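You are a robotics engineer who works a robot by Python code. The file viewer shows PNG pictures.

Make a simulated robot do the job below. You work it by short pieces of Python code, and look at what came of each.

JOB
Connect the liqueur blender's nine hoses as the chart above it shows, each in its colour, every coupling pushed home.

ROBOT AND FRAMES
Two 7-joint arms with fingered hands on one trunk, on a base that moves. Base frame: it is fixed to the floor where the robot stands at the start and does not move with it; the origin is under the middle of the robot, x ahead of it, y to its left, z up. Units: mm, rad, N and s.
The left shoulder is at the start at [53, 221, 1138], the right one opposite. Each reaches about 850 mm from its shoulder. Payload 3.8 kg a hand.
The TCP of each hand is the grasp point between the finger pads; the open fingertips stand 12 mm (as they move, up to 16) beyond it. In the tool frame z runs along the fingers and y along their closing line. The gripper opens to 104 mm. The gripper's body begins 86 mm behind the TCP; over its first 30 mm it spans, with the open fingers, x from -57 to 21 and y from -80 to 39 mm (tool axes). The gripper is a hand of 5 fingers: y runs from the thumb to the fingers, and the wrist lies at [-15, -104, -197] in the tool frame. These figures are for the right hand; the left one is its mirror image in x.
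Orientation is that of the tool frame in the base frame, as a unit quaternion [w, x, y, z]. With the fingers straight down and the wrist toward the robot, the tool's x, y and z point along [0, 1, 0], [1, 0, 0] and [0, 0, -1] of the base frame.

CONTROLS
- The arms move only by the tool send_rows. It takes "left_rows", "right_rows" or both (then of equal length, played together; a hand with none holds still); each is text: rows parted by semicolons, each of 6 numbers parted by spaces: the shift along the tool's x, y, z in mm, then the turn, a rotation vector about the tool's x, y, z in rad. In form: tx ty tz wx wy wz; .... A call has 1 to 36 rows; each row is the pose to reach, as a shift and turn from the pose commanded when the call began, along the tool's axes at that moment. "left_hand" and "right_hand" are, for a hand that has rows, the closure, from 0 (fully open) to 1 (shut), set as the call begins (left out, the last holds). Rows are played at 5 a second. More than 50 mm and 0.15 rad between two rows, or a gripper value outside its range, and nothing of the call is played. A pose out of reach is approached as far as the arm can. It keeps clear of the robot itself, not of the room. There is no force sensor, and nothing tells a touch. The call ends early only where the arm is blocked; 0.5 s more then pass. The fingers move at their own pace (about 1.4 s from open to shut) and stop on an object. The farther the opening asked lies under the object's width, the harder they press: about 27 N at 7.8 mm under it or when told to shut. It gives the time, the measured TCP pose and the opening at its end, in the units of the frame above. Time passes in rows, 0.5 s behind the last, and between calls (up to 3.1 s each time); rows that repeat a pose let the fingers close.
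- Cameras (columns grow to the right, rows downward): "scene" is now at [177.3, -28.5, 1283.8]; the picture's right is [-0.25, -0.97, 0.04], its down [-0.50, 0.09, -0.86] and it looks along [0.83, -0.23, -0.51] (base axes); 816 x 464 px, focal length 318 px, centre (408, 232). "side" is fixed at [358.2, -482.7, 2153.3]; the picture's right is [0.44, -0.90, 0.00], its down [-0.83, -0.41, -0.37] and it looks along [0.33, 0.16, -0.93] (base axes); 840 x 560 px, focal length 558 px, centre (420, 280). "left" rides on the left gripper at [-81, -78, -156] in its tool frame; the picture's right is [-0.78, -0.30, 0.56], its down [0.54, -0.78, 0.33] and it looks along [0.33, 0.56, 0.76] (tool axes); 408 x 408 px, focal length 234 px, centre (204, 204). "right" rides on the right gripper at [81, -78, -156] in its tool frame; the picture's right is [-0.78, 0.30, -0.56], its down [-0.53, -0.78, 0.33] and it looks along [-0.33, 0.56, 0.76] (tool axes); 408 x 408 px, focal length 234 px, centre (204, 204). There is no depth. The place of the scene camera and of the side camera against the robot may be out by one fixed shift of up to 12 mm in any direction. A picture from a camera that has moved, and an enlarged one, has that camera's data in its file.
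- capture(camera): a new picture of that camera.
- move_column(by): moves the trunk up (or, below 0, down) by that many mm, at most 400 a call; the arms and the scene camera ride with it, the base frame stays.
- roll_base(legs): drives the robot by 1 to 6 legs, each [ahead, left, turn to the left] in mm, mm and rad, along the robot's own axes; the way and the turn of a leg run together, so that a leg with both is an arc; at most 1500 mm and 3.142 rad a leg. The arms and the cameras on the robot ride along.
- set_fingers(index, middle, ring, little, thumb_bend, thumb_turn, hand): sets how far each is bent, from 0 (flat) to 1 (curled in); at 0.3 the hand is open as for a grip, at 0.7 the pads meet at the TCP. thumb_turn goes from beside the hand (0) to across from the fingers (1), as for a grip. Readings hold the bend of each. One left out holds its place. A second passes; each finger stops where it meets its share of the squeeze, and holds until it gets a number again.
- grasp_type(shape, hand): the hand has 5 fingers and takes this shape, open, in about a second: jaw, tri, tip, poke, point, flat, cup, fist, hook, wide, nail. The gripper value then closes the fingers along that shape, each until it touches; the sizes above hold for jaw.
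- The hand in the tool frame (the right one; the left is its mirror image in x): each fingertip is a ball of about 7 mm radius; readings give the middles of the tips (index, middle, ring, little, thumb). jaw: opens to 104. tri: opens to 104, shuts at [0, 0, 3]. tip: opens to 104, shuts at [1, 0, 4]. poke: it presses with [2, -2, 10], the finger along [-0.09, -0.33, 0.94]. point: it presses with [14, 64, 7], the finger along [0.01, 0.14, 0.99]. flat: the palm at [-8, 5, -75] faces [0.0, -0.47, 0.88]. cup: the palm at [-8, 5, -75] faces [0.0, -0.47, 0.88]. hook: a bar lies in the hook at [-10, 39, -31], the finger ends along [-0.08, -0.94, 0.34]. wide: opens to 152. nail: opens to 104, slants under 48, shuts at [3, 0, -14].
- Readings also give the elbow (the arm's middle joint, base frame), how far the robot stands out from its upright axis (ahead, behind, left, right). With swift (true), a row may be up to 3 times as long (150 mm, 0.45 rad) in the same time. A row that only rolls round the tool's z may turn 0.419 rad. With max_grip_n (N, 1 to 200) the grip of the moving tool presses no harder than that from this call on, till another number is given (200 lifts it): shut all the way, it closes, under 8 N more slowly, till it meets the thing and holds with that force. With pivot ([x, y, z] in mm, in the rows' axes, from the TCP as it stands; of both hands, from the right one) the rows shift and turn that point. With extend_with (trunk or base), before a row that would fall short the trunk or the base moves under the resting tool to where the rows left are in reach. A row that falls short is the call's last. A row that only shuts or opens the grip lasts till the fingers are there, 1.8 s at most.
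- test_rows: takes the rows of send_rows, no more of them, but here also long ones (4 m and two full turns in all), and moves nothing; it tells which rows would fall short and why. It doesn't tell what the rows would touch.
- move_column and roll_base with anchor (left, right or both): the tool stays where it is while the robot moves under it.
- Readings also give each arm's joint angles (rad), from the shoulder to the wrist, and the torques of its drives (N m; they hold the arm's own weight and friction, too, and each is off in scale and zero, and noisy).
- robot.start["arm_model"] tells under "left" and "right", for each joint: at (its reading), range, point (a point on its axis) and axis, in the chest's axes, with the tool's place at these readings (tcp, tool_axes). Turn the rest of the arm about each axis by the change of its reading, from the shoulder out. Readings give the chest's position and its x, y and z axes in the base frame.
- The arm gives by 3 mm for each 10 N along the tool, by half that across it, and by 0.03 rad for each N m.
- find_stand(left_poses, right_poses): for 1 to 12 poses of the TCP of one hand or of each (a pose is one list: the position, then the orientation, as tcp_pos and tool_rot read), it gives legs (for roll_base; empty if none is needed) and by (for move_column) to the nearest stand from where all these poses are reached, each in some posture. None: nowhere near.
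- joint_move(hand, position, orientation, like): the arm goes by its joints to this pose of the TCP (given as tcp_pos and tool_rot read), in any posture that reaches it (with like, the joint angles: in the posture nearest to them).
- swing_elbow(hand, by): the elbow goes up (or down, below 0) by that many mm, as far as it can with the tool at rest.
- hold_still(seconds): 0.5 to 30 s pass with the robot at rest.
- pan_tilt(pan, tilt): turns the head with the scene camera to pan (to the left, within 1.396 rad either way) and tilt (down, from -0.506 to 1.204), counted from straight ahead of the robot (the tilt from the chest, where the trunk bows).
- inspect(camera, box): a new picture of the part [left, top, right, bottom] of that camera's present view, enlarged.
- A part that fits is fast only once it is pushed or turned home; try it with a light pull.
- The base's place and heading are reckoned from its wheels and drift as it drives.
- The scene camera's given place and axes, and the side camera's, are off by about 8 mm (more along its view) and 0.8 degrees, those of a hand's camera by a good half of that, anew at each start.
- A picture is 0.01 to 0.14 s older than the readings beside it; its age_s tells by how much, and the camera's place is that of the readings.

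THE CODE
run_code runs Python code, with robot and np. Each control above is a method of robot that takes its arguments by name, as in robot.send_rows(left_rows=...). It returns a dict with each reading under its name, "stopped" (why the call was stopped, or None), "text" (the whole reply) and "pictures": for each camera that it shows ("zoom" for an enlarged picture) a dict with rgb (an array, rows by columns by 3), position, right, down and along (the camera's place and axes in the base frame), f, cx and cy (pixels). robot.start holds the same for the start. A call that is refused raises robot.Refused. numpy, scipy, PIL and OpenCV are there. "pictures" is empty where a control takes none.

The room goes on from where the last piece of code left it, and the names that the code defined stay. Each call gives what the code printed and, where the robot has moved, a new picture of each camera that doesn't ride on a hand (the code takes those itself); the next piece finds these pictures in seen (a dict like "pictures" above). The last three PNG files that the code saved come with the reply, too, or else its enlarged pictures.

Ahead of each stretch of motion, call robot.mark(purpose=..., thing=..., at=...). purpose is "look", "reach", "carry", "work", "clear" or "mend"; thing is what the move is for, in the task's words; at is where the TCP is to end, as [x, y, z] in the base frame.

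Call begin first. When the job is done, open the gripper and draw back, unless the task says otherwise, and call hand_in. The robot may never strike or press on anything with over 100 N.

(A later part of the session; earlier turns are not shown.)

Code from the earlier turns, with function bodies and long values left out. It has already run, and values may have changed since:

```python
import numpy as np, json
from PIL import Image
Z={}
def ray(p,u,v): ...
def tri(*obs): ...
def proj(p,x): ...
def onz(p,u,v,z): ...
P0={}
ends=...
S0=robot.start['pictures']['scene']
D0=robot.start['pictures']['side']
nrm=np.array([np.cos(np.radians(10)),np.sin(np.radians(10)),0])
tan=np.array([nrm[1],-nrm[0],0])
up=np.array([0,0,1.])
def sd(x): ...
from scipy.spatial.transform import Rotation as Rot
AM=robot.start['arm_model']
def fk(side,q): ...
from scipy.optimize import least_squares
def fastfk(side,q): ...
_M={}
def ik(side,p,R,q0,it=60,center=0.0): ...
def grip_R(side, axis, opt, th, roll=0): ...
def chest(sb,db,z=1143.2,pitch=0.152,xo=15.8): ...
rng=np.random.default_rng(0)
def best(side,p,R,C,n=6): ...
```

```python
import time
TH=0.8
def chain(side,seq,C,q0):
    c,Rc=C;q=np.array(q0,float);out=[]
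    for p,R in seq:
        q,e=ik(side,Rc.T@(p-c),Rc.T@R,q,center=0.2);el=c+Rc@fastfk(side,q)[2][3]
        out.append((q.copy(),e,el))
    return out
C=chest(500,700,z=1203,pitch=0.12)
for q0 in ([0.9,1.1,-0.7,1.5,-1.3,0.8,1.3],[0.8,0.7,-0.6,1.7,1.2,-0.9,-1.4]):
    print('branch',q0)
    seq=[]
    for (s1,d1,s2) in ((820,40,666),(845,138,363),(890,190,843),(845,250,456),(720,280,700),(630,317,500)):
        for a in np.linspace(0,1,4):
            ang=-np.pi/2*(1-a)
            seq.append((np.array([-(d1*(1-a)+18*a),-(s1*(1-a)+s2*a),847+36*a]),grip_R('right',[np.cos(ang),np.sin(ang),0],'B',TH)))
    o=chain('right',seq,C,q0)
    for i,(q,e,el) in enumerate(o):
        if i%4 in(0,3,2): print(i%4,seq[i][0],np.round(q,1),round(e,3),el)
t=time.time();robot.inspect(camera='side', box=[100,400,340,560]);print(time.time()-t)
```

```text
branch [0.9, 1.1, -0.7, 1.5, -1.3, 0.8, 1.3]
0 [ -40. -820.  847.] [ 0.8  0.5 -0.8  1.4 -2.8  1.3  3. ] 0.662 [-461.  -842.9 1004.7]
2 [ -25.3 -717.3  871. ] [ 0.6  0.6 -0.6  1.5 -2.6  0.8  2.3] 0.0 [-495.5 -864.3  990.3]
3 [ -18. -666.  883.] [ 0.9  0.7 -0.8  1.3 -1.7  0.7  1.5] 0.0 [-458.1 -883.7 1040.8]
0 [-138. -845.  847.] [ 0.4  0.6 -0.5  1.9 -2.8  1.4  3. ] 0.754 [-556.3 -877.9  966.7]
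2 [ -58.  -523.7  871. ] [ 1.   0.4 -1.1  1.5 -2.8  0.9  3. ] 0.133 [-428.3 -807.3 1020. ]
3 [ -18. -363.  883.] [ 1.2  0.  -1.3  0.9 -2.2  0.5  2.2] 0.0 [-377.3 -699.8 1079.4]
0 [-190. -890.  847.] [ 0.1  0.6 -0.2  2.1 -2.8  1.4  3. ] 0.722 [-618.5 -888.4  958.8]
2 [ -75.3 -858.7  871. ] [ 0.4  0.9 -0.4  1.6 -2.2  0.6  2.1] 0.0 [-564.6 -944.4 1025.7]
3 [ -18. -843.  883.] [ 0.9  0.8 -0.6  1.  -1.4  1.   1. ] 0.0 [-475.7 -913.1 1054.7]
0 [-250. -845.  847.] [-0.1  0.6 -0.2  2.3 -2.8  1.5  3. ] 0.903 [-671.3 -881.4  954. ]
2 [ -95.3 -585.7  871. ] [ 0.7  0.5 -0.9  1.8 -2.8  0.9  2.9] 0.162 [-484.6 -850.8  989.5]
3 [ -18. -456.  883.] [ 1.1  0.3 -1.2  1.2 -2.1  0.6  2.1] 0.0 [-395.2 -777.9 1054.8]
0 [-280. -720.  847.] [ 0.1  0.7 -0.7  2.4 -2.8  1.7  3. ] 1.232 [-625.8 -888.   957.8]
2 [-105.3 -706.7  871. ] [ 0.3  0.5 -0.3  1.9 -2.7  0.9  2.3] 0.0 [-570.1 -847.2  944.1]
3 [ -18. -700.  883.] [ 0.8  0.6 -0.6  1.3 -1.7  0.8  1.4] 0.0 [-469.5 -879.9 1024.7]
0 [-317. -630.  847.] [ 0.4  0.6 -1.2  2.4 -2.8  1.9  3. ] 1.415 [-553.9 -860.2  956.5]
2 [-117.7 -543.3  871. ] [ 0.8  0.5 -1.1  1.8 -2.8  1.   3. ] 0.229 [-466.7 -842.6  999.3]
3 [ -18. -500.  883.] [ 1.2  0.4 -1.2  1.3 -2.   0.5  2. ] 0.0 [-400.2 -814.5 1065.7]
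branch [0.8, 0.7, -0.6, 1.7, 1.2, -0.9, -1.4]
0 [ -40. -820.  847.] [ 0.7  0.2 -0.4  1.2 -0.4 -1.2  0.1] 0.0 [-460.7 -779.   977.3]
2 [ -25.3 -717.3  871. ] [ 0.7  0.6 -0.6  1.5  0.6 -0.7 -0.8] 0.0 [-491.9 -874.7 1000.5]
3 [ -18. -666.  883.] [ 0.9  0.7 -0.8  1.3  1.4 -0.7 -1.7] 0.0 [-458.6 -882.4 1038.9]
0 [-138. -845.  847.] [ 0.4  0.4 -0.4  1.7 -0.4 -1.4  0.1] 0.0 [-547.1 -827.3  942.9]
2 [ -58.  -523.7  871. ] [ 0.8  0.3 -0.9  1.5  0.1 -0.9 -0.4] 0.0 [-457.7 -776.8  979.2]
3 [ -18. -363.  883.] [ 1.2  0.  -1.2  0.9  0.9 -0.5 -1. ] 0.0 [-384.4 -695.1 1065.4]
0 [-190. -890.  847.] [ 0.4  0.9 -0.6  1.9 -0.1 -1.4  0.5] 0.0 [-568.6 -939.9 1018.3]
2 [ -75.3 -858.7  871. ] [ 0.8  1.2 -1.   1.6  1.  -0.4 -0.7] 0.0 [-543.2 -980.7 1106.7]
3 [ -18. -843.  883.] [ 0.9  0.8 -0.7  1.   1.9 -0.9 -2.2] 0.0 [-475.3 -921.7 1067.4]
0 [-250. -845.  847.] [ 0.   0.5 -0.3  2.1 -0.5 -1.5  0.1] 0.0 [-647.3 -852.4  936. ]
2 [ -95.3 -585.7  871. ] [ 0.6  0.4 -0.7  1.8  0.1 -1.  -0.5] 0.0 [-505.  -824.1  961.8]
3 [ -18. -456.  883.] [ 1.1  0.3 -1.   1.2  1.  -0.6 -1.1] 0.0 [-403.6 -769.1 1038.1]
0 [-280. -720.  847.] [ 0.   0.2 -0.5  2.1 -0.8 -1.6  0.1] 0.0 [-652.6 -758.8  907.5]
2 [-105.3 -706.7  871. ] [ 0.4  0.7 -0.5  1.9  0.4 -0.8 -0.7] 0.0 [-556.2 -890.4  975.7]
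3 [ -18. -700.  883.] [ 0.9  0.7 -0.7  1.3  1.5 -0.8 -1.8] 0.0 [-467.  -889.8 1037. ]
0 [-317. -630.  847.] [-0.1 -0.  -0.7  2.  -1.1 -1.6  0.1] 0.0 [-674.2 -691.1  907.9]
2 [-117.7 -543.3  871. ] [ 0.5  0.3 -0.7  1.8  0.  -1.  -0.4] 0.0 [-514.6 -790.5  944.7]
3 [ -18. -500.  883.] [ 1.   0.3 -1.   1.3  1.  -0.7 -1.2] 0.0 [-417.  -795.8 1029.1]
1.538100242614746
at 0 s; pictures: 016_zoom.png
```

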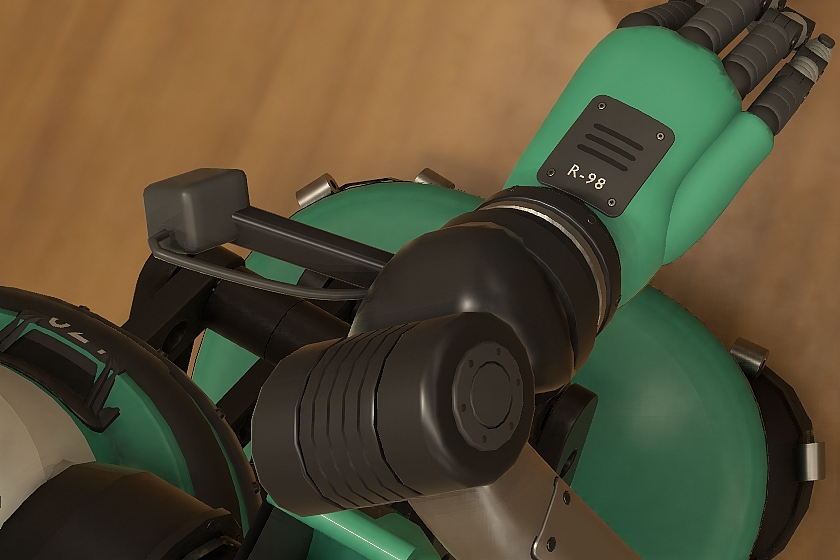

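```python
import cv2
from scipy.ndimage import map_coordinates, gaussian_filter
def rectify(p,c,e1,e2,half=18,res=0.25):
    g=np.arange(-half,half+1e-6,res);U,V=np.meshgrid(g,g)
    X=c+U[...,None]*e1+V[...,None]*e2-p['position'];z=X@p['along']
    u=p['cx']+p['f']*(X@p['right'])/z-0.5;v=p['cy']+p['f']*(X@p['down'])/z-0.5
    return cv2.remap(np.ascontiguousarray(p['rgb']),u.astype('f4'),v.astype('f4'),cv2.INTER_LINEAR),g
RO,RI=11.5,5.0
def find_ring(p,c,e1,search=14,dbg=None):
    res=0.25;half=search+15
    im,g=rectify(p,c,e1,-up,half,res);gr=im.astype('f4').min(2)
    t=np.arange(-14,14+1e-6,res);r=np.hypot(*np.meshgrid(t,t));T=((r<RO)&(r>RI)).astype('f4')
    T=gaussian_filter(T,2)
    m=cv2.matchTemplate(gr,T,cv2.TM_CCOEFF_NORMED);j,i=np.unravel_index(m.argmax(),m.shape);sc=float(m.max())
    cx,cy=g[i]+14,g[j]+14
    gs=gaussian_filter(gr,1.0);an=np.linspace(0,2*np.pi,72,endpoint=False);rr=np.arange(8.5,14.01,0.1)
    for it in range(2):
        xs=cx+np.outer(np.cos(an),rr);ys=cy+np.outer(np.sin(an),rr)
        pr=map_coordinates(gs,[(ys-g[0])/res,(xs-g[0])/res],order=1)
        d=-np.gradient(pr,axis=1);w=np.clip(d-0.5*d.max(1,keepdims=True),0,None)+1e-9;re=(w*rr).sum(1)/w.sum(1)
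        px=cx+np.cos(an)*re;py=cy+np.sin(an)*re
        def f(a): 
            th=np.arctan2(py-a[1],px-a[0]);return np.hypot(px-a[0],py-a[1])-a[2]-a[3]*np.cos(2*th)-a[4]*np.sin(2*th)
        s=least_squares(f,[cx,cy,RO,0,0],loss='cauchy',f_scale=0.2);cx,cy=s.x[:2]
    X=c+cx*e1-cy*up
    if dbg is not None:
        o=im.copy();cv2.circle(o,(int(round((cx-g[0])/res)),int(round((cy-g[0])/res))),int(s.x[2]/res),(255,0,255),1);dbg.append(cv2.resize(o,(160,160)))
    return proj(p,X),sc,float(np.median(np.abs(s.fun))),s.x[2],(cx,cy)
SIZE={'scene':(816,464),'side':(840,560),'left':(408,408),'right':(408,408)}
def zoom(cam,uv,k=6):
    W,H=SIZE[cam];w,h=W/k,H/k
    l=float(np.clip(uv[0]-w/2,0,W-w));t=float(np.clip(uv[1]-h/2,0,H-h))
    return robot.inspect(camera=cam,box=[int(round(l)),int(round(t)),int(round(l+w)),int(round(t+h))])['pictures']['zoom']
def inside(p,uv,m=0): h,w=p['rgb'].shape[:2];return m<uv[0]<w-m and m<uv[1]<h-m
OBS=[]
def raw(p): return {k:np.array(p[k],float) for k in('position','right','down','along')}
def add_obs(cam,p,name,uv,stand,w=1.0):
    OBS.append(dict(cam=cam,pose=raw(p),name=name,xy=np.array([(uv[0]-p['cx'])/p['f'],(uv[1]-p['cy'])/p['f']]),stand=stand,w=w))
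dbg=[]
for cam,full,k in (('scene',S0,4),('side',D0,4),('left',Z['L0'],4),('right',Z['R0'],4)):
    tiles=[]
    for n,c in P0.items():
        uv=proj(full,c)
        if not inside(full,uv,10): continue
        p=next((t for t in tiles if inside(t,proj(t,c),70)),None)
        if p is None:
            nx=proj(full,c+tan*(90 if cam in('scene','side') else 50));p=zoom(cam,nx,k);tiles.append(p)
        uv,sc,rs,r,off=find_ring(p,c,tan,search=20,dbg=dbg)
        ok=sc>0.6 and rs<0.35
        print(cam,n,round(sc,2),round(rs,2),round(r,1),np.array(off),ok)
        if ok: add_obs(cam,p,n,uv,0)
def mosaic(L,nc=10):
    L=list(L)+[np.zeros_like(L[0])]*((-len(L))%nc);return np.vstack([np.hstack(L[i:i+nc]) for i in range(0,len(L),nc)])
Image.fromarray(mosaic(dbg)).save('rings.png')
```

```text
scene A 0.91 0.03 12.3 [7.3 4.5] True
scene B 0.91 0.03 12.3 [7.3 4.9] True
scene 1I 0.91 0.03 12.1 [7.4 5.5] True
scene 1O 0.91 0.03 12.1 [7.1 5.4] True
scene 2I 0.92 0.03 12.1 [7.3 5.2] True
scene 2O 0.92 0.04 12.1 [7.3 5.1] True
scene M1 0.89 0.03 12.2 [7.1 5.2] True
scene M2 0.91 0.05 12.0 [7.6 5.5] True
scene M3 0.9 0.05 12.1 [7.9 5.3] True
scene M4 0.9 0.06 12.1 [7.5 5.5] True
scene MO 0.91 0.07 12.0 [7.5 5.5] True
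scene 3I 0.91 0.06 12.1 [8.2 5.1] True
scene 3O 0.92 0.05 12.1 [7.9 5.5] True
scene 4I 0.92 0.07 12.1 [8.3 4.7] True
scene 4O 0.92 0.08 12.1 [8.6 4.7] True
scene C 0.93 0.06 12.2 [8.6 4.8] True
scene D 0.86 0.1 12.3 [8.9 4.3] True
scene F 0.88 0.1 12.1 [8.8 3.8] True
side A 0.9 0.09 12.2 [-6.8 -5.3] True
side B 0.9 0.09 12.2 [-5.6 -7.5] True
side 1I 0.9 0.08 12.1 [-5.  -7.9] True
side 1O 0.91 0.08 12.1 [-5.  -8.5] True
side 2I 0.91 0.1 12.0 [ -3.8 -10.8] True
side 2O 0.91 0.08 12.1 [ -4.  -10.7] True
side M1 0.86 0.09 12.1 [ -4.5 -10.5] True
side M2 0.88 0.08 11.9 [ -3.8 -11. ] True
side M3 0.88 0.08 12.0 [ -3.6 -11.4] True
side M4 0.87 0.09 12.0 [ -4.1 -11.5] True
side MO 0.89 0.1 11.9 [ -4.2 -11.5] True
side 3I 0.92 0.08 12.0 [ -4.1 -11.4] True
side 3O 0.91 0.08 12.0 [ -4.5 -11.6] True
side 4I 0.91 0.07 12.0 [ -5.  -10.8] True
side 4O 0.91 0.08 12.0 [ -5.1 -10.8] True
side C 0.94 0.07 12.1 [ -5.4 -11.1] True
side D 0.84 0.09 12.2 [ -5.9 -11.2] True
side F 0.88 0.05 12.1 [ -6.9 -11.3] True
left A 0.37 0.1 11.8 [ 23.1 -24.4] False
left B 0.42 0.15 11.9 [ 21.1 -24.9] False
left 1I 0.49 0.06 12.0 [ 19.  -24.7] False
left 1O 0.49 0.07 11.9 [ 17.5 -24.5] False
left 2I 0.32 0.12 11.6 [ 16.6 -25.1] False
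left 2O 0.37 0.08 11.7 [ 15.6 -24.9] False
left M1 0.46 0.05 12.0 [ 14.  -24.7] False
left M2 0.51 0.06 11.8 [ 13.5 -24.5] False
left M3 0.51 0.06 11.9 [ 13.  -24.4] False
left M4 0.59 0.06 11.9 [ 11.9 -24. ] False
left MO 0.67 0.06 12.0 [ 11.3 -23.6] True
left 3I 0.76 0.04 12.1 [ 11.5 -23.2] True
left 3O 0.83 0.06 12.1 [ 10.7 -22.7] True
left 4I 0.9 0.04 12.1 [ 11.3 -22.1] True
right A 0.91 0.02 12.5 [  6.5 -14.9] True
right B 0.92 0.02 12.4 [  6.5 -14.8] True
right 1I 0.93 0.02 12.3 [  6.4 -14.2] True
right 1O 0.93 0.02 12.4 [  6.  -14.2] True
right 2I 0.93 0.03 12.3 [  6.2 -14.8] True
right 2O 0.93 0.05 12.3 [  5.9 -14.8] True
right M1 0.91 0.06 12.3 [  5.2 -14.5] True
right M2 0.92 0.06 12.2 [  5.4 -14.1] True
right M3 0.91 0.05 12.2 [  5.3 -14.2] True
right M4 0.91 0.05 12.3 [  4.6 -14. ] True
right MO 0.92 0.07 12.2 [  4.1 -13.8] True
right 3I 0.92 0.08 12.4 [  4.3 -13.9] True
right 3O 0.92 0.05 12.5 [  3.5 -13.5] True
right 4I 0.92 0.08 12.4 [  3.2 -13.9] True
right 4O 0.92 0.05 12.4 [  2.9 -13.7] True
right C 0.9 0.07 12.4 [  2.2 -13.3] True
right D 0.32 0.85 11.2 [-13.9  16.2] False
right F 0.26 0.88 11.6 [15.4 23.3] False
at 0 s; pictures: rings.png
```

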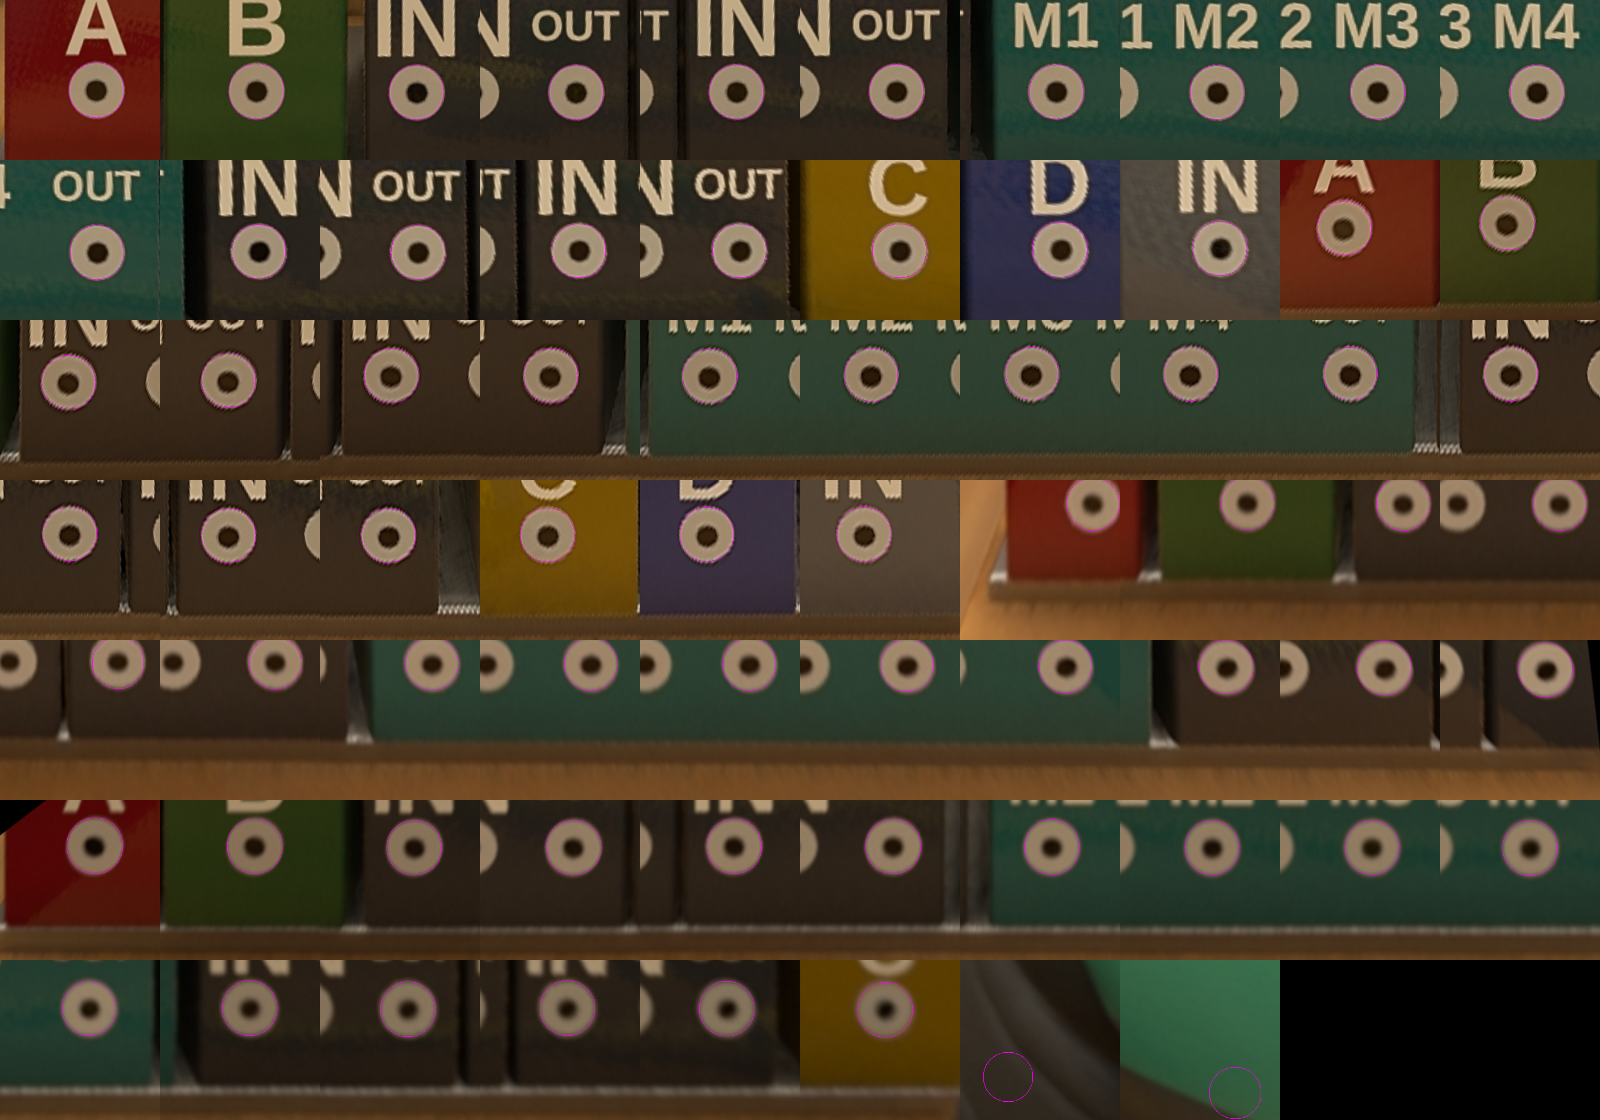

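```python
tiles=[];have={o['name'] for o in OBS if o['cam']=='left'}
for n,c in P0.items():
    c=c+tan*15+up*24;full=Z['L0'];uv=proj(full,c)
    if n in have or not inside(full,uv,10): continue
    p=next((t for t in tiles if inside(t,proj(t,c),50)),None)
    if p is None: p=zoom('left',proj(full,c+tan*60),4);tiles.append(p)
    uv,sc,rs,r,off=find_ring(p,c,tan,search=12)
    print(n,round(sc,2),round(rs,2))
    if sc>0.7: add_obs('left',p,n,uv,0)
Z['g2sc']=zoom('scene',(205,420),8);Z['g2si']=zoom('side',(200,331),10);Z['y1si']=zoom('side',(556,278),10)
print(Z['g2sc']['f'],Z['g2si']['f'])
```

```text
A 0.94 0.09
B 0.94 0.06
1I 0.95 0.05
1O 0.95 0.06
2I 0.95 0.04
2O 0.95 0.05
M1 0.93 0.03
M2 0.94 0.05
M3 0.92 0.06
M4 0.93 0.05
2546.0 5578.9
at 0 s; pictures: 037_zoom.png, 038_zoom.png, 039_zoom.png
```

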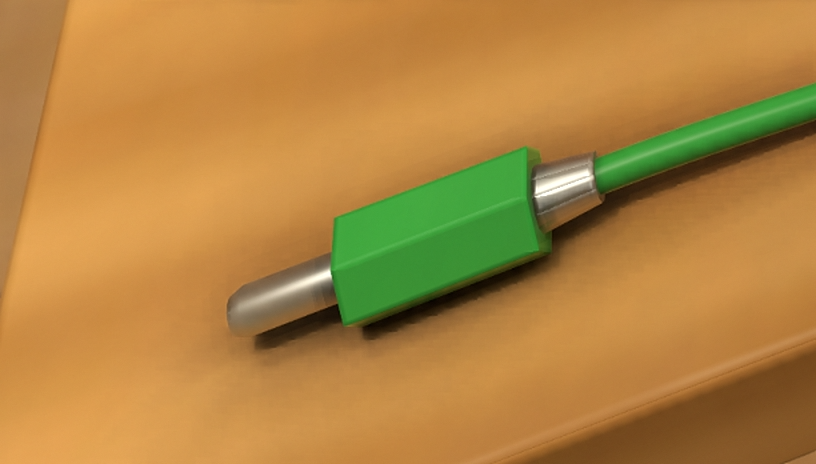

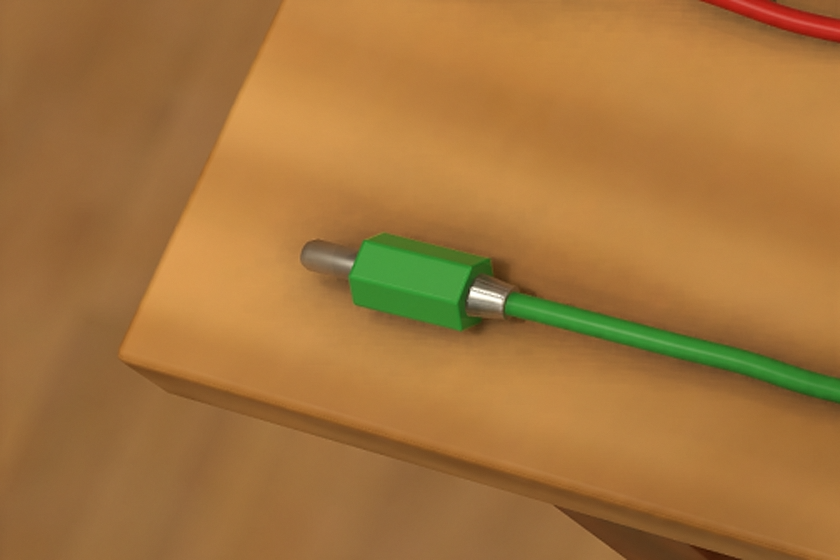

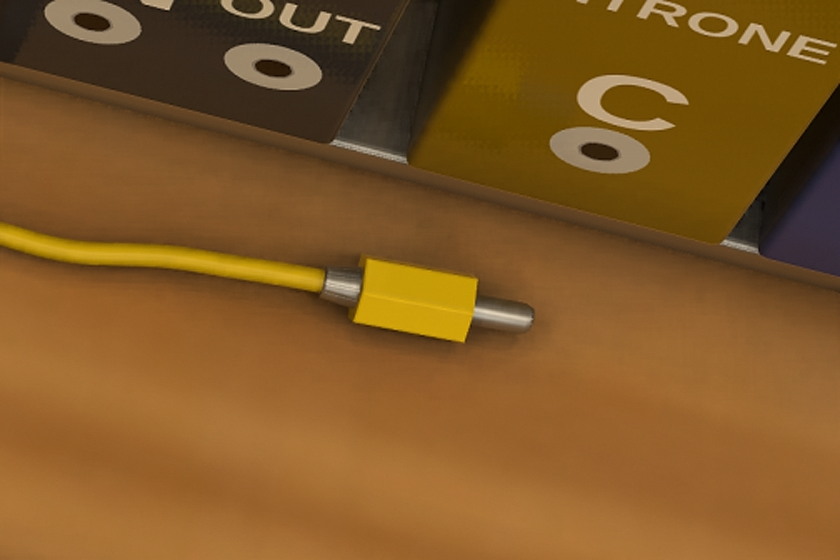

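```python
from scipy.spatial import ConvexHull
DIM=dict(Rh=10.4,Lb=28.,Lp=16.,Rp=4.0)
def projN(p,X):
    d=np.asarray(X,float)-p['position'];z=d@p['along']
    return np.stack([p['cx']+p['f']*(d@p['right'])/z,p['cy']+p['f']*(d@p['down'])/z],-1)
def cframe(yaw,pitch=0,roll=0): return Rot.from_euler('ZYX',[yaw,-pitch,roll]).as_matrix()
def hexpts(c,R,Rh=None,Lb=None):
    Rh=Rh or DIM['Rh'];Lb=Lb or DIM['Lb'];a=np.arange(6)*np.pi/3
    L=np.array([[x,Rh*np.cos(t),Rh*np.sin(t)] for x in(Lb/2,-Lb/2) for t in a]);return c+L@R.T
def colscore(rgb,col):
    x=rgb.astype('f4')+6;R,G,B=x[...,0],x[...,1],x[...,2];S=R+G+B
    if col=='y': return (G-B)/S*1.0+ (G-0.7*R)/S
    if col=='g': return (G-R)/S
    if col=='b': return (B-R)/S
    if col=='r': return (R-2*G+0.3*B)/S
    if col=='w': return B/S*0+ (B+G*0.3)/255
def edge_meas(p,sc,c,R,rng_mm,dims=(None,None)):
    V=hexpts(c,R,*dims);uv=projN(p,V);h=ConvexHull(uv).vertices;cen=uv.mean(0);mm=p['f']/((c-p['position'])@p['along'])
    out=[]
    for i,j in zip(h,np.roll(h,-1)):
        e=uv[j]-uv[i];L=np.linalg.norm(e)
        if L<2*mm: continue
        n=np.array([e[1],-e[0]])/L
        if n@(uv[i]-cen)<0:n=-n
        k=max(2,int(L/mm/1.2))
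        for t in (np.arange(k)+0.5)/k:
            q=uv[i]+t*e;r=np.arange(-rng_mm*mm,rng_mm*mm,0.25);P=q+r[:,None]*n
            if not(inside(p,P[0],1) and inside(p,P[-1],1)):continue
            pr=map_coordinates(sc,[P[:,1]-0.5,P[:,0]-0.5],order=1);d=-np.gradient(pr)
            m=d.argmax();w=np.clip(d-0.6*d[m],0,None)*(np.abs(r-r[m])<2.5+0.2*mm)
            if d[m]<=0 or m<1 or m>len(r)-2: continue
            out.append((i,j,q+n*(w*r).sum()/w.sum(),n,d[m]))
    if not out: return [],mm
    top=np.percentile([o[4] for o in out],70)
    return [o for o in out if o[4]>0.3*top],mm
def edge_res(p,E,mm,c,R,dims=(None,None)):
    uv=projN(p,hexpts(c,R,*dims));I=np.array([o[0] for o in E]);J=np.array([o[1] for o in E]);Q=np.array([o[2] for o in E]);N=np.array([o[3] for o in E])
    e=uv[J]-uv[I];n=np.stack([e[:,1],-e[:,0]],1);n/=np.linalg.norm(n,axis=1)[:,None];n*=np.sign((n*N).sum(1))[:,None]
    return ((Q-uv[I])*n).sum(1)/mm
def blob_init(p,col,c,R,search=25):
    sc=colscore(p['rgb'],col);mm=p['f']/((c-p['position'])@p['along']);uv=projN(p,hexpts(c,R));cen=proj(p,c)
    hw=int(np.abs(uv-cen).max()+4*mm)+1;T=np.zeros((2*hw+1,2*hw+1),'f4')
    cv2.fillConvexPoly(T,cv2.convexHull(np.round(uv-cen+hw).astype('i4')),1.0)
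    pad=cv2.copyMakeBorder(sc,hw,hw,hw,hw,cv2.BORDER_REPLICATE);m=cv2.matchTemplate(pad,T,cv2.TM_CCOEFF)
    yy,xx=np.mgrid[:m.shape[0],:m.shape[1]];m[np.hypot(xx-cen[0],yy-cen[1])>search*mm]=-1e9
    j,i=np.unravel_index(m.argmax(),m.shape);return np.array([i+.5,j+.5])
def draw_c(p,c,R,E=None,size=200,half=36):
    mm=p['f']/((c-p['position'])@p['along']);cen=proj(p,c);k=size/(2*half*mm)
    M=np.array([[k,0,size/2-k*(cen[0]-.5)-.5],[0,k,size/2-k*(cen[1]-.5)-.5]]);im=cv2.warpAffine(np.ascontiguousarray(p['rgb']),M,(size,size),flags=cv2.INTER_CUBIC)
    T=lambda uv:np.round(((uv-cen)*k+size/2-.5)*8).astype('i4')
    cv2.polylines(im,[cv2.convexHull(T(projN(p,hexpts(c,R))))],True,(255,0,255),1,cv2.LINE_AA,3)
    a=np.linspace(0,2*np.pi,16,endpoint=False);x0=DIM['Lb']/2;x1=x0+DIM['Lp']
    L=np.array([[x,r*np.cos(t),r*np.sin(t)] for x,r in((x0,DIM['Rp']),(x1-3,DIM['Rp']),(x1-1,3.2),(x1,2)) for t in a])
    cv2.polylines(im,[cv2.convexHull(T(projN(p,c+L@R.T)))],True,(0,255,255),1,cv2.LINE_AA,3)
    if E:
        for o in E: cv2.circle(im,tuple(int(v) for v in T(o[2])),6,(255,255,255),-1,cv2.LINE_AA,3)
    return im
def fit_flat(p,col,c,yaw,search=25,free_dims=False):
    z=c[2];u=blob_init(p,col,c,cframe(yaw),search);c=onz(p,u[0],u[1],z);x=np.array([c[0],c[1],yaw]+([DIM['Rh'],DIM['Lb']] if free_dims else []))
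    sc=gaussian_filter(colscore(p['rgb'],col),0.8);dm=lambda x:(tuple(x[3:5]) if free_dims else (None,None))
    for r in(3,2,1.5):
        E,mm=edge_meas(p,sc,np.array([x[0],x[1],z]),cframe(x[2]),r,dm(x))
        s=least_squares(lambda x:edge_res(p,E,mm,np.array([x[0],x[1],z]),cframe(x[2]),dm(x)),x,loss='cauchy',f_scale=0.25);x=s.x
    return np.array([x[0],x[1],z]),x[2],float(np.median(np.abs(s.fun))),E,x[3:]
C0={}
for k,(t,f) in ends.items():
    x,_=tri(*[(Z[n],u,v) for n,u,v in t]);y,_=tri(*[(Z[n],u,v) for n,u,v in f])
    C0[k]=(x+(y-x)*0.56,np.arctan2((x-y)[1],(x-y)[0]))
dbg=[];CF={}
for cam,full in(('scene',S0),('side',D0)):
    tiles=[]
    for k,(c,yaw) in C0.items():
        p=next((t for t in tiles if inside(t,proj(t,c),90)),None)
        if p is None: p=zoom(cam,proj(full,c-nrm*60),4 if cam=='scene' else 5);tiles.append(p)
        c2,y2,rs,E,dm=fit_flat(p,k[0],c,yaw,free_dims=True);CF[cam,k]=(p,c2,y2)
        dbg.append(draw_c(p,c2,cframe(y2),E,size=180));print(cam,k,c2-c,round(np.degrees(y2),1),round(rs,2),dm)
Image.fromarray(mosaic(dbg,9)).save('c.png')
```

```text
scene y1L [-5.  -8.6  0. ] 104.5 0.08 [ 9.3 27.2]
scene g1L [-5.4 -7.9  0. ] 100.2 0.06 [ 9.1 27. ]
scene b1L [-6.4 -7.5  0. ] 100.2 0.03 [ 9.3 27.4]
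scene y2L [-3.4 -5.9  0. ] 100.7 0.14 [11.6 26.8]
scene r1L [-6.3 -6.8  0. ] 100.2 0.03 [ 9.2 26.5]
scene wL [-3.4 -7.4  0. ] 101.0 0.02 [ 8.1 26.9]
scene r2L [-4.  -9.4  0. ] 100.3 0.05 [ 9.4 27.3]
scene b2L [-3.9 -6.   0. ] 100.4 0.12 [ 8.7 27.4]
scene g2L [-3.3 -8.4  0. ] 102.3 0.06 [ 9.1 27.4]
scene y1R [-6.5 -1.8  0. ] -75.0 0.1 [ 9.9 25.8]
scene g1R [-6.2 -1.5  0. ] -79.9 0.06 [ 9.1 26.3]
scene b1R [-7.  -0.5  0. ] -79.2 0.08 [ 9.6 25.7]
scene y2R [-6.3 -0.2  0. ] -76.4 0.13 [ 9.3 27.4]
scene r1R [-5.5 -0.2  0. ] -79.2 0.09 [ 9.2 27.5]
scene wR [-2.4 -6.5  0. ] -79.1 0.04 [ 8.1 33.1]
scene r2R [-5. -1.  0.] -79.7 0.1 [ 9.  27.6]
scene b2R [-4.7 -0.3  0. ] -78.9 0.12 [ 9.  27.4]
scene g2R [-4.7 -1.   0. ] -77.7 0.08 [ 9.1 26.9]
side y1L [3.  7.9 0. ] 104.7 0.06 [ 9.5 28.3]
side g1L [3.1 7.2 0. ] 100.3 0.05 [ 9.  28.1]
side b1L [2.9 7.3 0. ] 100.5 0.06 [ 9.  28.4]
side y2L [3.  6.4 0. ] 102.8 0.11 [ 9.2 28.2]
side r1L [3.3 6.5 0. ] 100.2 0.04 [ 9.4 27.9]
side wL [2.5 7.2 0. ] 101.1 0.04 [ 9.4 27.9]
side r2L [1.7 7.5 0. ] 100.1 0.03 [ 9.4 27.9]
side b2L [3.6 6.6 0. ] 100.2 0.03 [ 9.4 27.9]
side g2L [1.6 7.2 0. ] 102.2 0.03 [ 9.3 27.8]
side y1R [4.7 5.3 0. ] -75.5 0.1 [ 9.4 26.2]
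side g1R [3.9 4.2 0. ] -79.8 0.03 [ 9.  26.6]
side b1R [3.9 4.3 0. ] -79.8 0.04 [ 9.1 26.9]
side y2R [3.5 4.6 0. ] -78.0 0.06 [ 9.5 27.9]
side r1R [4.3 3.4 0. ] -79.8 0.03 [ 9.4 26.2]
side wR [4.3 3.7 0. ] -79.0 0.04 [ 9.4 27.1]
side r2R [4.2 4.4 0. ] -79.9 0.02 [ 9.4 28.2]
side b2R [3.9 3.2 0. ] -79.8 0.03 [ 9.4 26.7]
side g2R [3.8 3.5 0. ] -77.9 0.02 [ 9.3 28.1]
at 0 s; pictures: c.png
```

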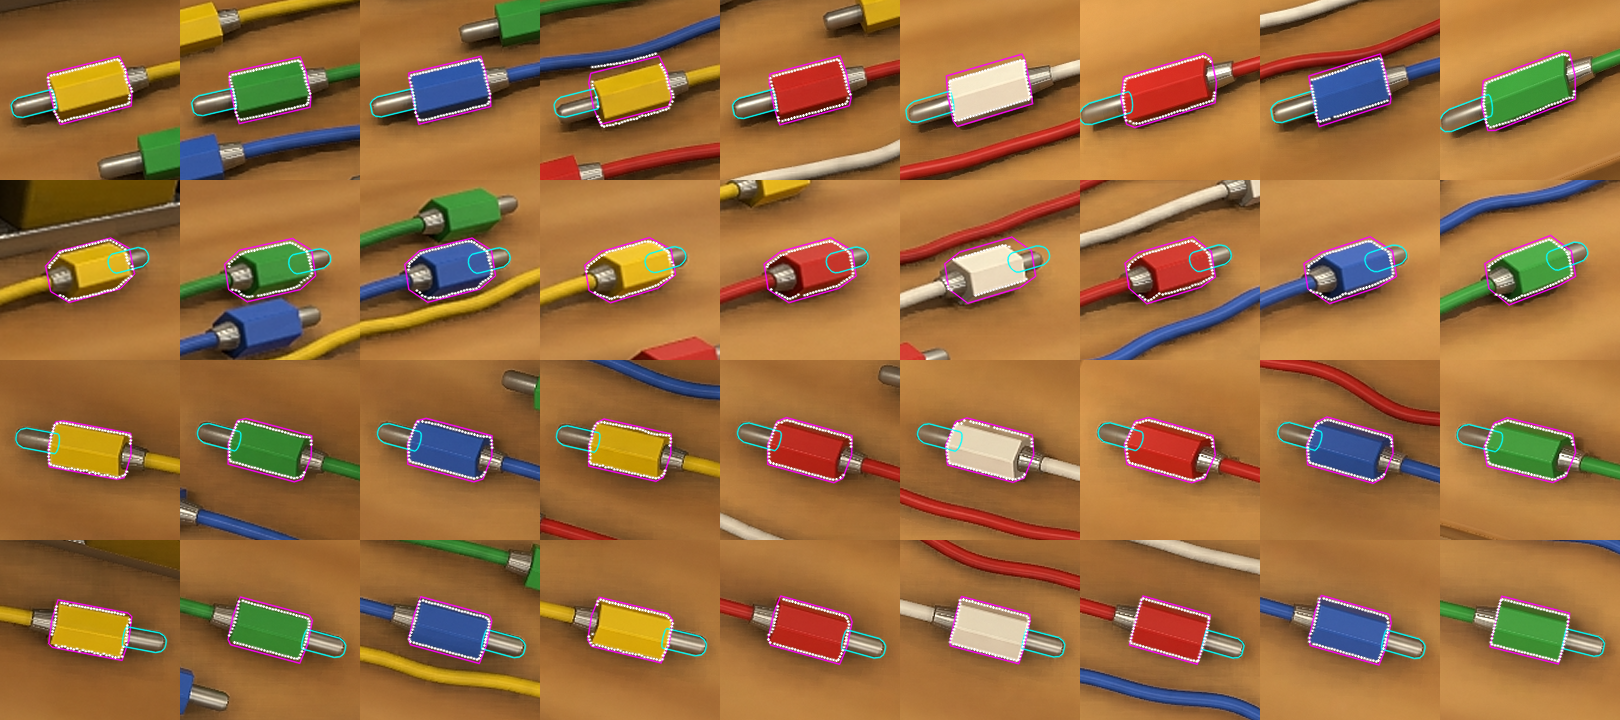

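```python
DIM.update(Rh=9.25,Lb=27.4)
_cs=colscore
LIM={'y':(0.28,0.48),'g':(-0.08,0.15),'b':(-0.2,0.2),'r':(-0.02,0.35)}
def colscore(rgb,col):
    if col=='w':
        x=rgb.astype('f4')+6;return np.clip((x[...,2]/x[...,0]-0.45)/0.25,0,1)*np.clip((x[...,1]-40)/50,0,1)
    lo,hi=LIM[col];return np.clip((_cs(rgb,col)-lo)/(hi-lo),0,1)
for o in OBS:o['shot']=(o['cam'],0)
def add_obs(cam,p,name,uv,stand,w=1.0,shot=None):
    OBS.append(dict(cam=cam,pose=raw(p),name=name,xy=np.array([(uv[0]-p['cx'])/p['f'],(uv[1]-p['cy'])/p['f']]),stand=stand,w=w,shot=(cam,shot if shot is not None else 0)))
dbg=[];YAW={}
for (cam,k),(p,c,yaw) in list(CF.items()):
    c2,y2,rs,E,_=fit_flat(p,k[0],c,yaw,search=8);add_obs(cam,p,k,proj(p,c2),0,0.5);YAW.setdefault(k,[]).append(y2)
    dbg.append(draw_c(p,c2,cframe(y2),E,size=150))
for cam,full in(('left',Z['L0']),('right',Z['R0'])):
    tiles=[]
    for k,(c,yaw) in C0.items():
        c=c+(tan*15+nrm*-15 if cam=='left' else -nrm*8)
        if not inside(full,proj(full,c),12) or (cam=='right' and k in('y1R','g1R','b1R','y2R')): continue
        p=next((t for t in tiles if inside(t,proj(t,c),70)),None)
        if p is None: p=zoom(cam,proj(full,c),4);tiles.append(p)
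        c2,y2,rs,E,_=fit_flat(p,k[0],c,yaw,search=25);add_obs(cam,p,k,proj(p,c2),0,0.5);print(cam,k,c2-C0[k][0],round(rs,2))
        dbg.append(draw_c(p,c2,cframe(y2),E,size=150))
Image.fromarray(mosaic(dbg,9)).save('c.png')
```

```text
left y1L [ 18.3 -14.1   0. ] 0.05
left g1L [ 19.  -13.9   0. ] 0.27
left b1L [ 21.3 -11.8   0. ] 0.17
left y2L [ 15.7 -13.3   0. ] 0.33
left r1L [ 16.8 -12.    0. ] 0.26
left wL [  5.9 -13.9   0. ] 0.51
left r2L [  7.2 -10.7   0. ] 0.14
left b2L [ 15.  -10.3   0. ] 0.19
left g2L [ 7.6 -9.8  0. ] 0.22
right y1L [15.7 -0.6  0. ] 0.49
right g1L [13.7 -1.3  0. ] 0.11
right b1L [12.2 -0.8  0. ] 0.19
right y2L [10.7 -2.5  0. ] 0.18
right r1L [ 9.9 -2.6  0. ] 0.18
right b2L [ 8.7 -2.2  0. ] 0.3
right r1R [10.9 -8.   0. ] 0.23
right wR [10.1 -9.3  0. ] 0.11
right r2R [ 9.9 -6.3  0. ] 0.2
right b2R [ 9.3 -8.2  0. ] 0.32
right g2R [ 8.7 -7.5  0. ] 0.23
at 0 s; pictures: c.png
```

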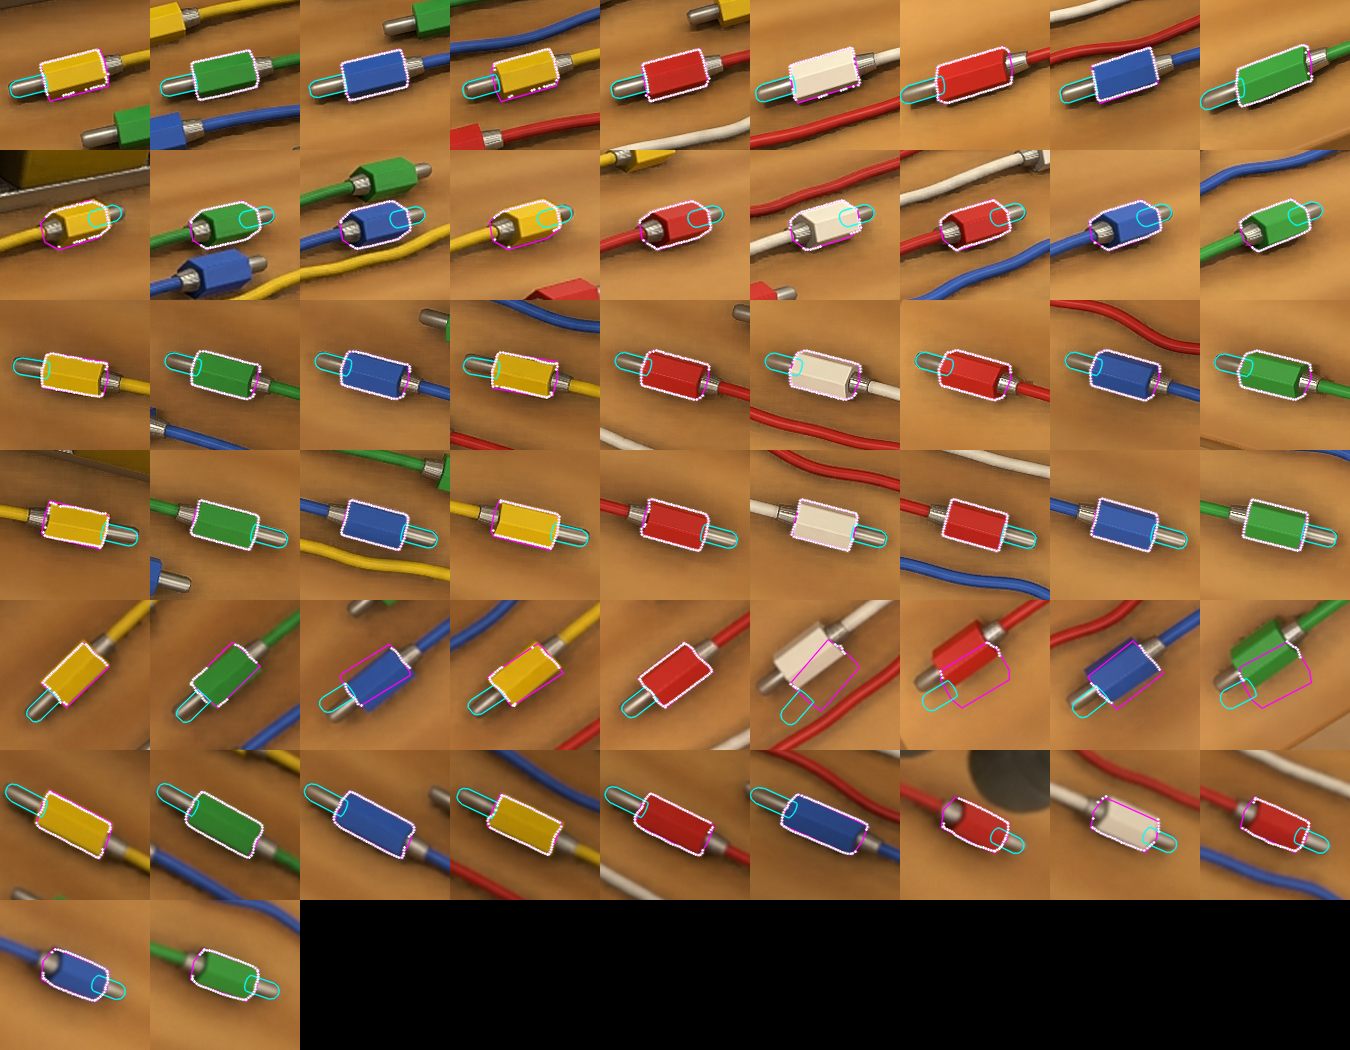

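```python
OBS[:]=[o for o in OBS if not(o['cam']=='left' and o['name'] in C0)]
tiles=[];dbg=[]
for k,(c,yaw) in C0.items():
    c=c+np.array([19,-12,0]);full=Z['L0']
    if not inside(full,proj(full,c),12): continue
    p=next((t for t in tiles if inside(t,proj(t,c),70)),None)
    if p is None: p=zoom('left',proj(full,c),4);tiles.append(p)
    c2,y2,rs,E,_=fit_flat(p,k[0],c,yaw,search=15);add_obs('left',p,k,proj(p,c2),0,0.5);print(k,c2-C0[k][0],round(rs,2))
PN=list(P0);CAMS=['scene','side','left','right']
def Rz(a): return Rot.from_rotvec([0,0,a]).as_matrix()
# world W: x toward the blender (face at 0), y left (port A at 0), z up.  base = Rz(yaw) @ W + [tx,ty,0]
PAR={'zp':np.array([883.]),'zc':np.array([846.]),('st',0):np.array([865.5,241.2,np.radians(10)])}
for n in PN[1:]: PAR['py',n]=np.array([-sd(P0[n])[0]])
for k,(c,_) in C0.items(): PAR['c',k]=np.array([-sd(c)[1],-sd(c)[0]])
for c in CAMS: PAR['cam',c]=np.zeros(6)
def Wpt(n,P=None):
    P=P or PAR
    if n in P0: return np.array([0,0 if n=='A' else P['py',n][0],P['zp'][0]])
    return np.r_[P['c',n],P['zc'][0]]
def camW(cam,pose,stand,shot=None,P=None):
    P=P or PAR
    Rc=np.column_stack([pose['right'],pose['down'],pose['along']]);e=P['cam',cam]
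    if shot is not None and ('sh',shot) in P: e=e+P['sh',shot]
    U,_,Vt=np.linalg.svd(Rc);Rc=U@Vt
    o=pose['position']+Rc@e[:3];Rc=Rc@Rot.from_rotvec(e[3:]).as_matrix()
    st=P['st',0 if cam=='side' else stand];Q=Rz(st[2]).T
    return Q@(o-np.r_[st[:2],0]),Q@Rc
SIG={'scene':0.12/318,'side':0.12/558,'left':0.15/234,'right':0.15/234}
SHS={'scene':[.3]*3+[.001]*3,'side':[.01]*3+[1e-5]*3,'left':[.4]*3+[.002]*3,'right':[.4]*3+[.002]*3}
def BA(verbose=True,free=None):
    G={}
    for o in OBS: G.setdefault((o['shot'],o['stand']),[]).append(o)
    for (sh,st) in G:
        if sh[0]!='side': PAR.setdefault(('sh',sh),np.zeros(6))
    keys=[k for k in PAR if free is None or free(k)];sz=[len(PAR[k]) for k in keys];off=np.r_[0,np.cumsum(sz)]
    def un(x): P=dict(PAR);P.update({k:x[off[i]:off[i+1]] for i,k in enumerate(keys)});return P
    def gres(P,sh,st,L):
        o,R=camW(sh[0],L[0]['pose'],st,sh,P);X=(np.array([Wpt(l['name'],P) for l in L])-o)@R
        return X[:,:2]/X[:,2:]-np.array([l['xy'] for l in L]),X[:,2]
    def f(x):
        P=un(x);r=[]
        for (sh,st),L in G.items():
            e,zz=gres(P,sh,st,L);sg=np.hypot(SIG[sh[0]],0.08/zz)
            e=(e/sg[:,None]*np.array([l['w'] for l in L])[:,None]).ravel();r.append(np.sign(e)*np.sqrt(8*np.log1p(e*e/8)))
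        for k in keys:
            if k[0]=='cam': r.append(P[k]/np.array([8,8,10]+[.012]*3 if k[1] in('scene','side') else [3,3,4]+[.007]*3))
            if k[0]=='sh': r.append(P[k]/np.array(SHS[k[1][0]]))
        return np.concatenate(r)
    x0=np.concatenate([PAR[k] for k in keys])
    s=least_squares(f,x0,x_scale='jac',max_nfev=40);PAR.update(un(s.x))
    cov=np.sqrt(np.diag(np.linalg.pinv(s.jac.T@s.jac,hermitian=True,rcond=1e-15)));SD={k:cov[off[i]:off[i+1]] for i,k in enumerate(keys)}
    if verbose:
        for (sh,st),L in list(G.items())[-verbose*8:]:
            e,zz=gres(PAR,sh,st,L);mm=np.linalg.norm(e,axis=1)*zz;print(sh,st,len(L),'rms mm %.2f max %.2f'%(np.sqrt((mm**2).mean()),mm.max()),L[mm.argmax()]['name'], np.round(PAR.get(('sh',sh),np.zeros(6))*[1,1,1,1e3,1e3,1e3],1))
        for k in keys:
            if k[0]=='cam': print(k,PAR[k]*[1,1,1,1e3,1e3,1e3],SD[k]*[1,1,1,1e3,1e3,1e3])
            if k[0]=='st': print(k,PAR[k]*[1,1,57.296],SD[k]*[1,1,57.296])
            if k in('zp','zc'): print(k,PAR[k],SD[k])
    return SD
SD=BA()
print({n:round(-Wpt(n)[1],1) for n in PN})
for k in C0: print(k,Wpt(k),np.degrees(np.array(YAW[k])-PAR['st',0][2]))
```

```text
y1L [ 18.5 -14.1   0. ] 0.27
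g1L [ 18.  -13.1   0. ] 0.16
b1L [ 17.7 -12.5   0. ] 0.08
y2L [ 17.  -13.5   0. ] 0.66
r1L [ 16.7 -12.    0. ] 0.26
wL [ 16.8 -10.3   0. ] 0.23
r2L [ 17.4 -10.8   0. ] 0.21
b2L [17.4 -9.9  0. ] 0.11
g2L [17.2 -9.5  0. ] 0.14
('scene', 0) 0 36 rms mm 0.26 max 0.79 y2R [-0.  -0.  -0.   0.1 -0.   0.1]
('side', 0) 0 36 rms mm 0.15 max 0.41 y2L [0. 0. 0. 0. 0. 0.]
('left', 0) 0 23 rms mm 0.28 max 0.69 y2L [ 0.   0.  -0.  -0.7 -0.5 -0. ]
('right', 0) 0 27 rms mm 0.36 max 1.25 wR [-0.  -0.   0.  -0.2  0.3  0.2]
zp [892.] [7.1]
zc [850.3] [7.4]
('st', 0) [872.9 232.6  10. ] [6.5 5.1 0.2]
('cam', 'scene') [-0.6 -4.1 -0.4 12.7 -0.4  7.5] [2.7 4.  2.7 2.2 3.8 2.5]
('cam', 'side') [ 7.7  4.2 -3.4  4.3  5.6  3.4] [4.7 4.2 7.1 3.  2.8 4. ]
('cam', 'left') [ 0.2  1.  -2.5 -8.2 -6.1 -0.2] [2.5 2.5 2.7 4.1 3.6 3.7]
('cam', 'right') [-1.3 -1.5  2.2 -2.   4.3  2.1] [2.3 2.5 2.6 3.6 2.8 3.7]
{'A': np.float64(-0.0), 'B': np.float64(89.8), '1I': np.float64(161.8), '1O': np.float64(207.9), '2I': np.float64(256.7), '2O': np.float64(302.8), 'M1': np.float64(362.7), 'M2': np.float64(409.7), 'M3': np.float64(456.8), 'M4': np.float64(503.8), 'MO': np.float64(560.6), '3I': np.float64(621.5), '3O': np.float64(667.6), '4I': np.float64(716.6), '4O': np.float64(762.4), 'C': np.float64(844.4), 'D': np.float64(934.3), 'F': np.float64(1039.4)}
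y1L [ -82.  -183.9  850.3] [94.  96.1]
g1L [-136.1 -208.6  850.3] [90.1 90.2]
b1L [-171.4 -168.7  850.3] [90.7 90.5]
y2L [-207.3 -254.4  850.3] [92.4 96. ]
r1L [-247.1 -208.8  850.3] [89.9 90.2]
wL [-287.1  -80.9  850.3] [91.  90.9]
r2L [-313.9    3.9  850.3] [90.2 90.1]
b2L [-340.1 -158.8  850.3] [91.5 90.3]
g2L [-402.7   -8.9  850.3] [92.3 92.3]
y1R [ -32.5 -813.1  850.3] [-81.9 -88.1]
g1R [-136.2 -840.9  850.3] [-88.3 -89.7]
b1R [-171.4 -801.   850.3] [-89.4 -89.8]
y2R [-184.8 -885.3  850.3] [-87.1 -88. ]
r1R [-246.9 -840.5  850.3] [-88.7 -89.7]
wR [-277.5 -713.3  850.3] [-88.8 -88.9]
r2R [-313.8 -627.8  850.3] [-88.3 -89.8]
b2R [-340.2 -791.   850.3] [-88.6 -89.7]
g2R [-379.6 -640.4  850.3] [-87.5 -87.8]
at 0 s; pictures: 063_zoom.png, 064_zoom.png, 065_zoom.png
```

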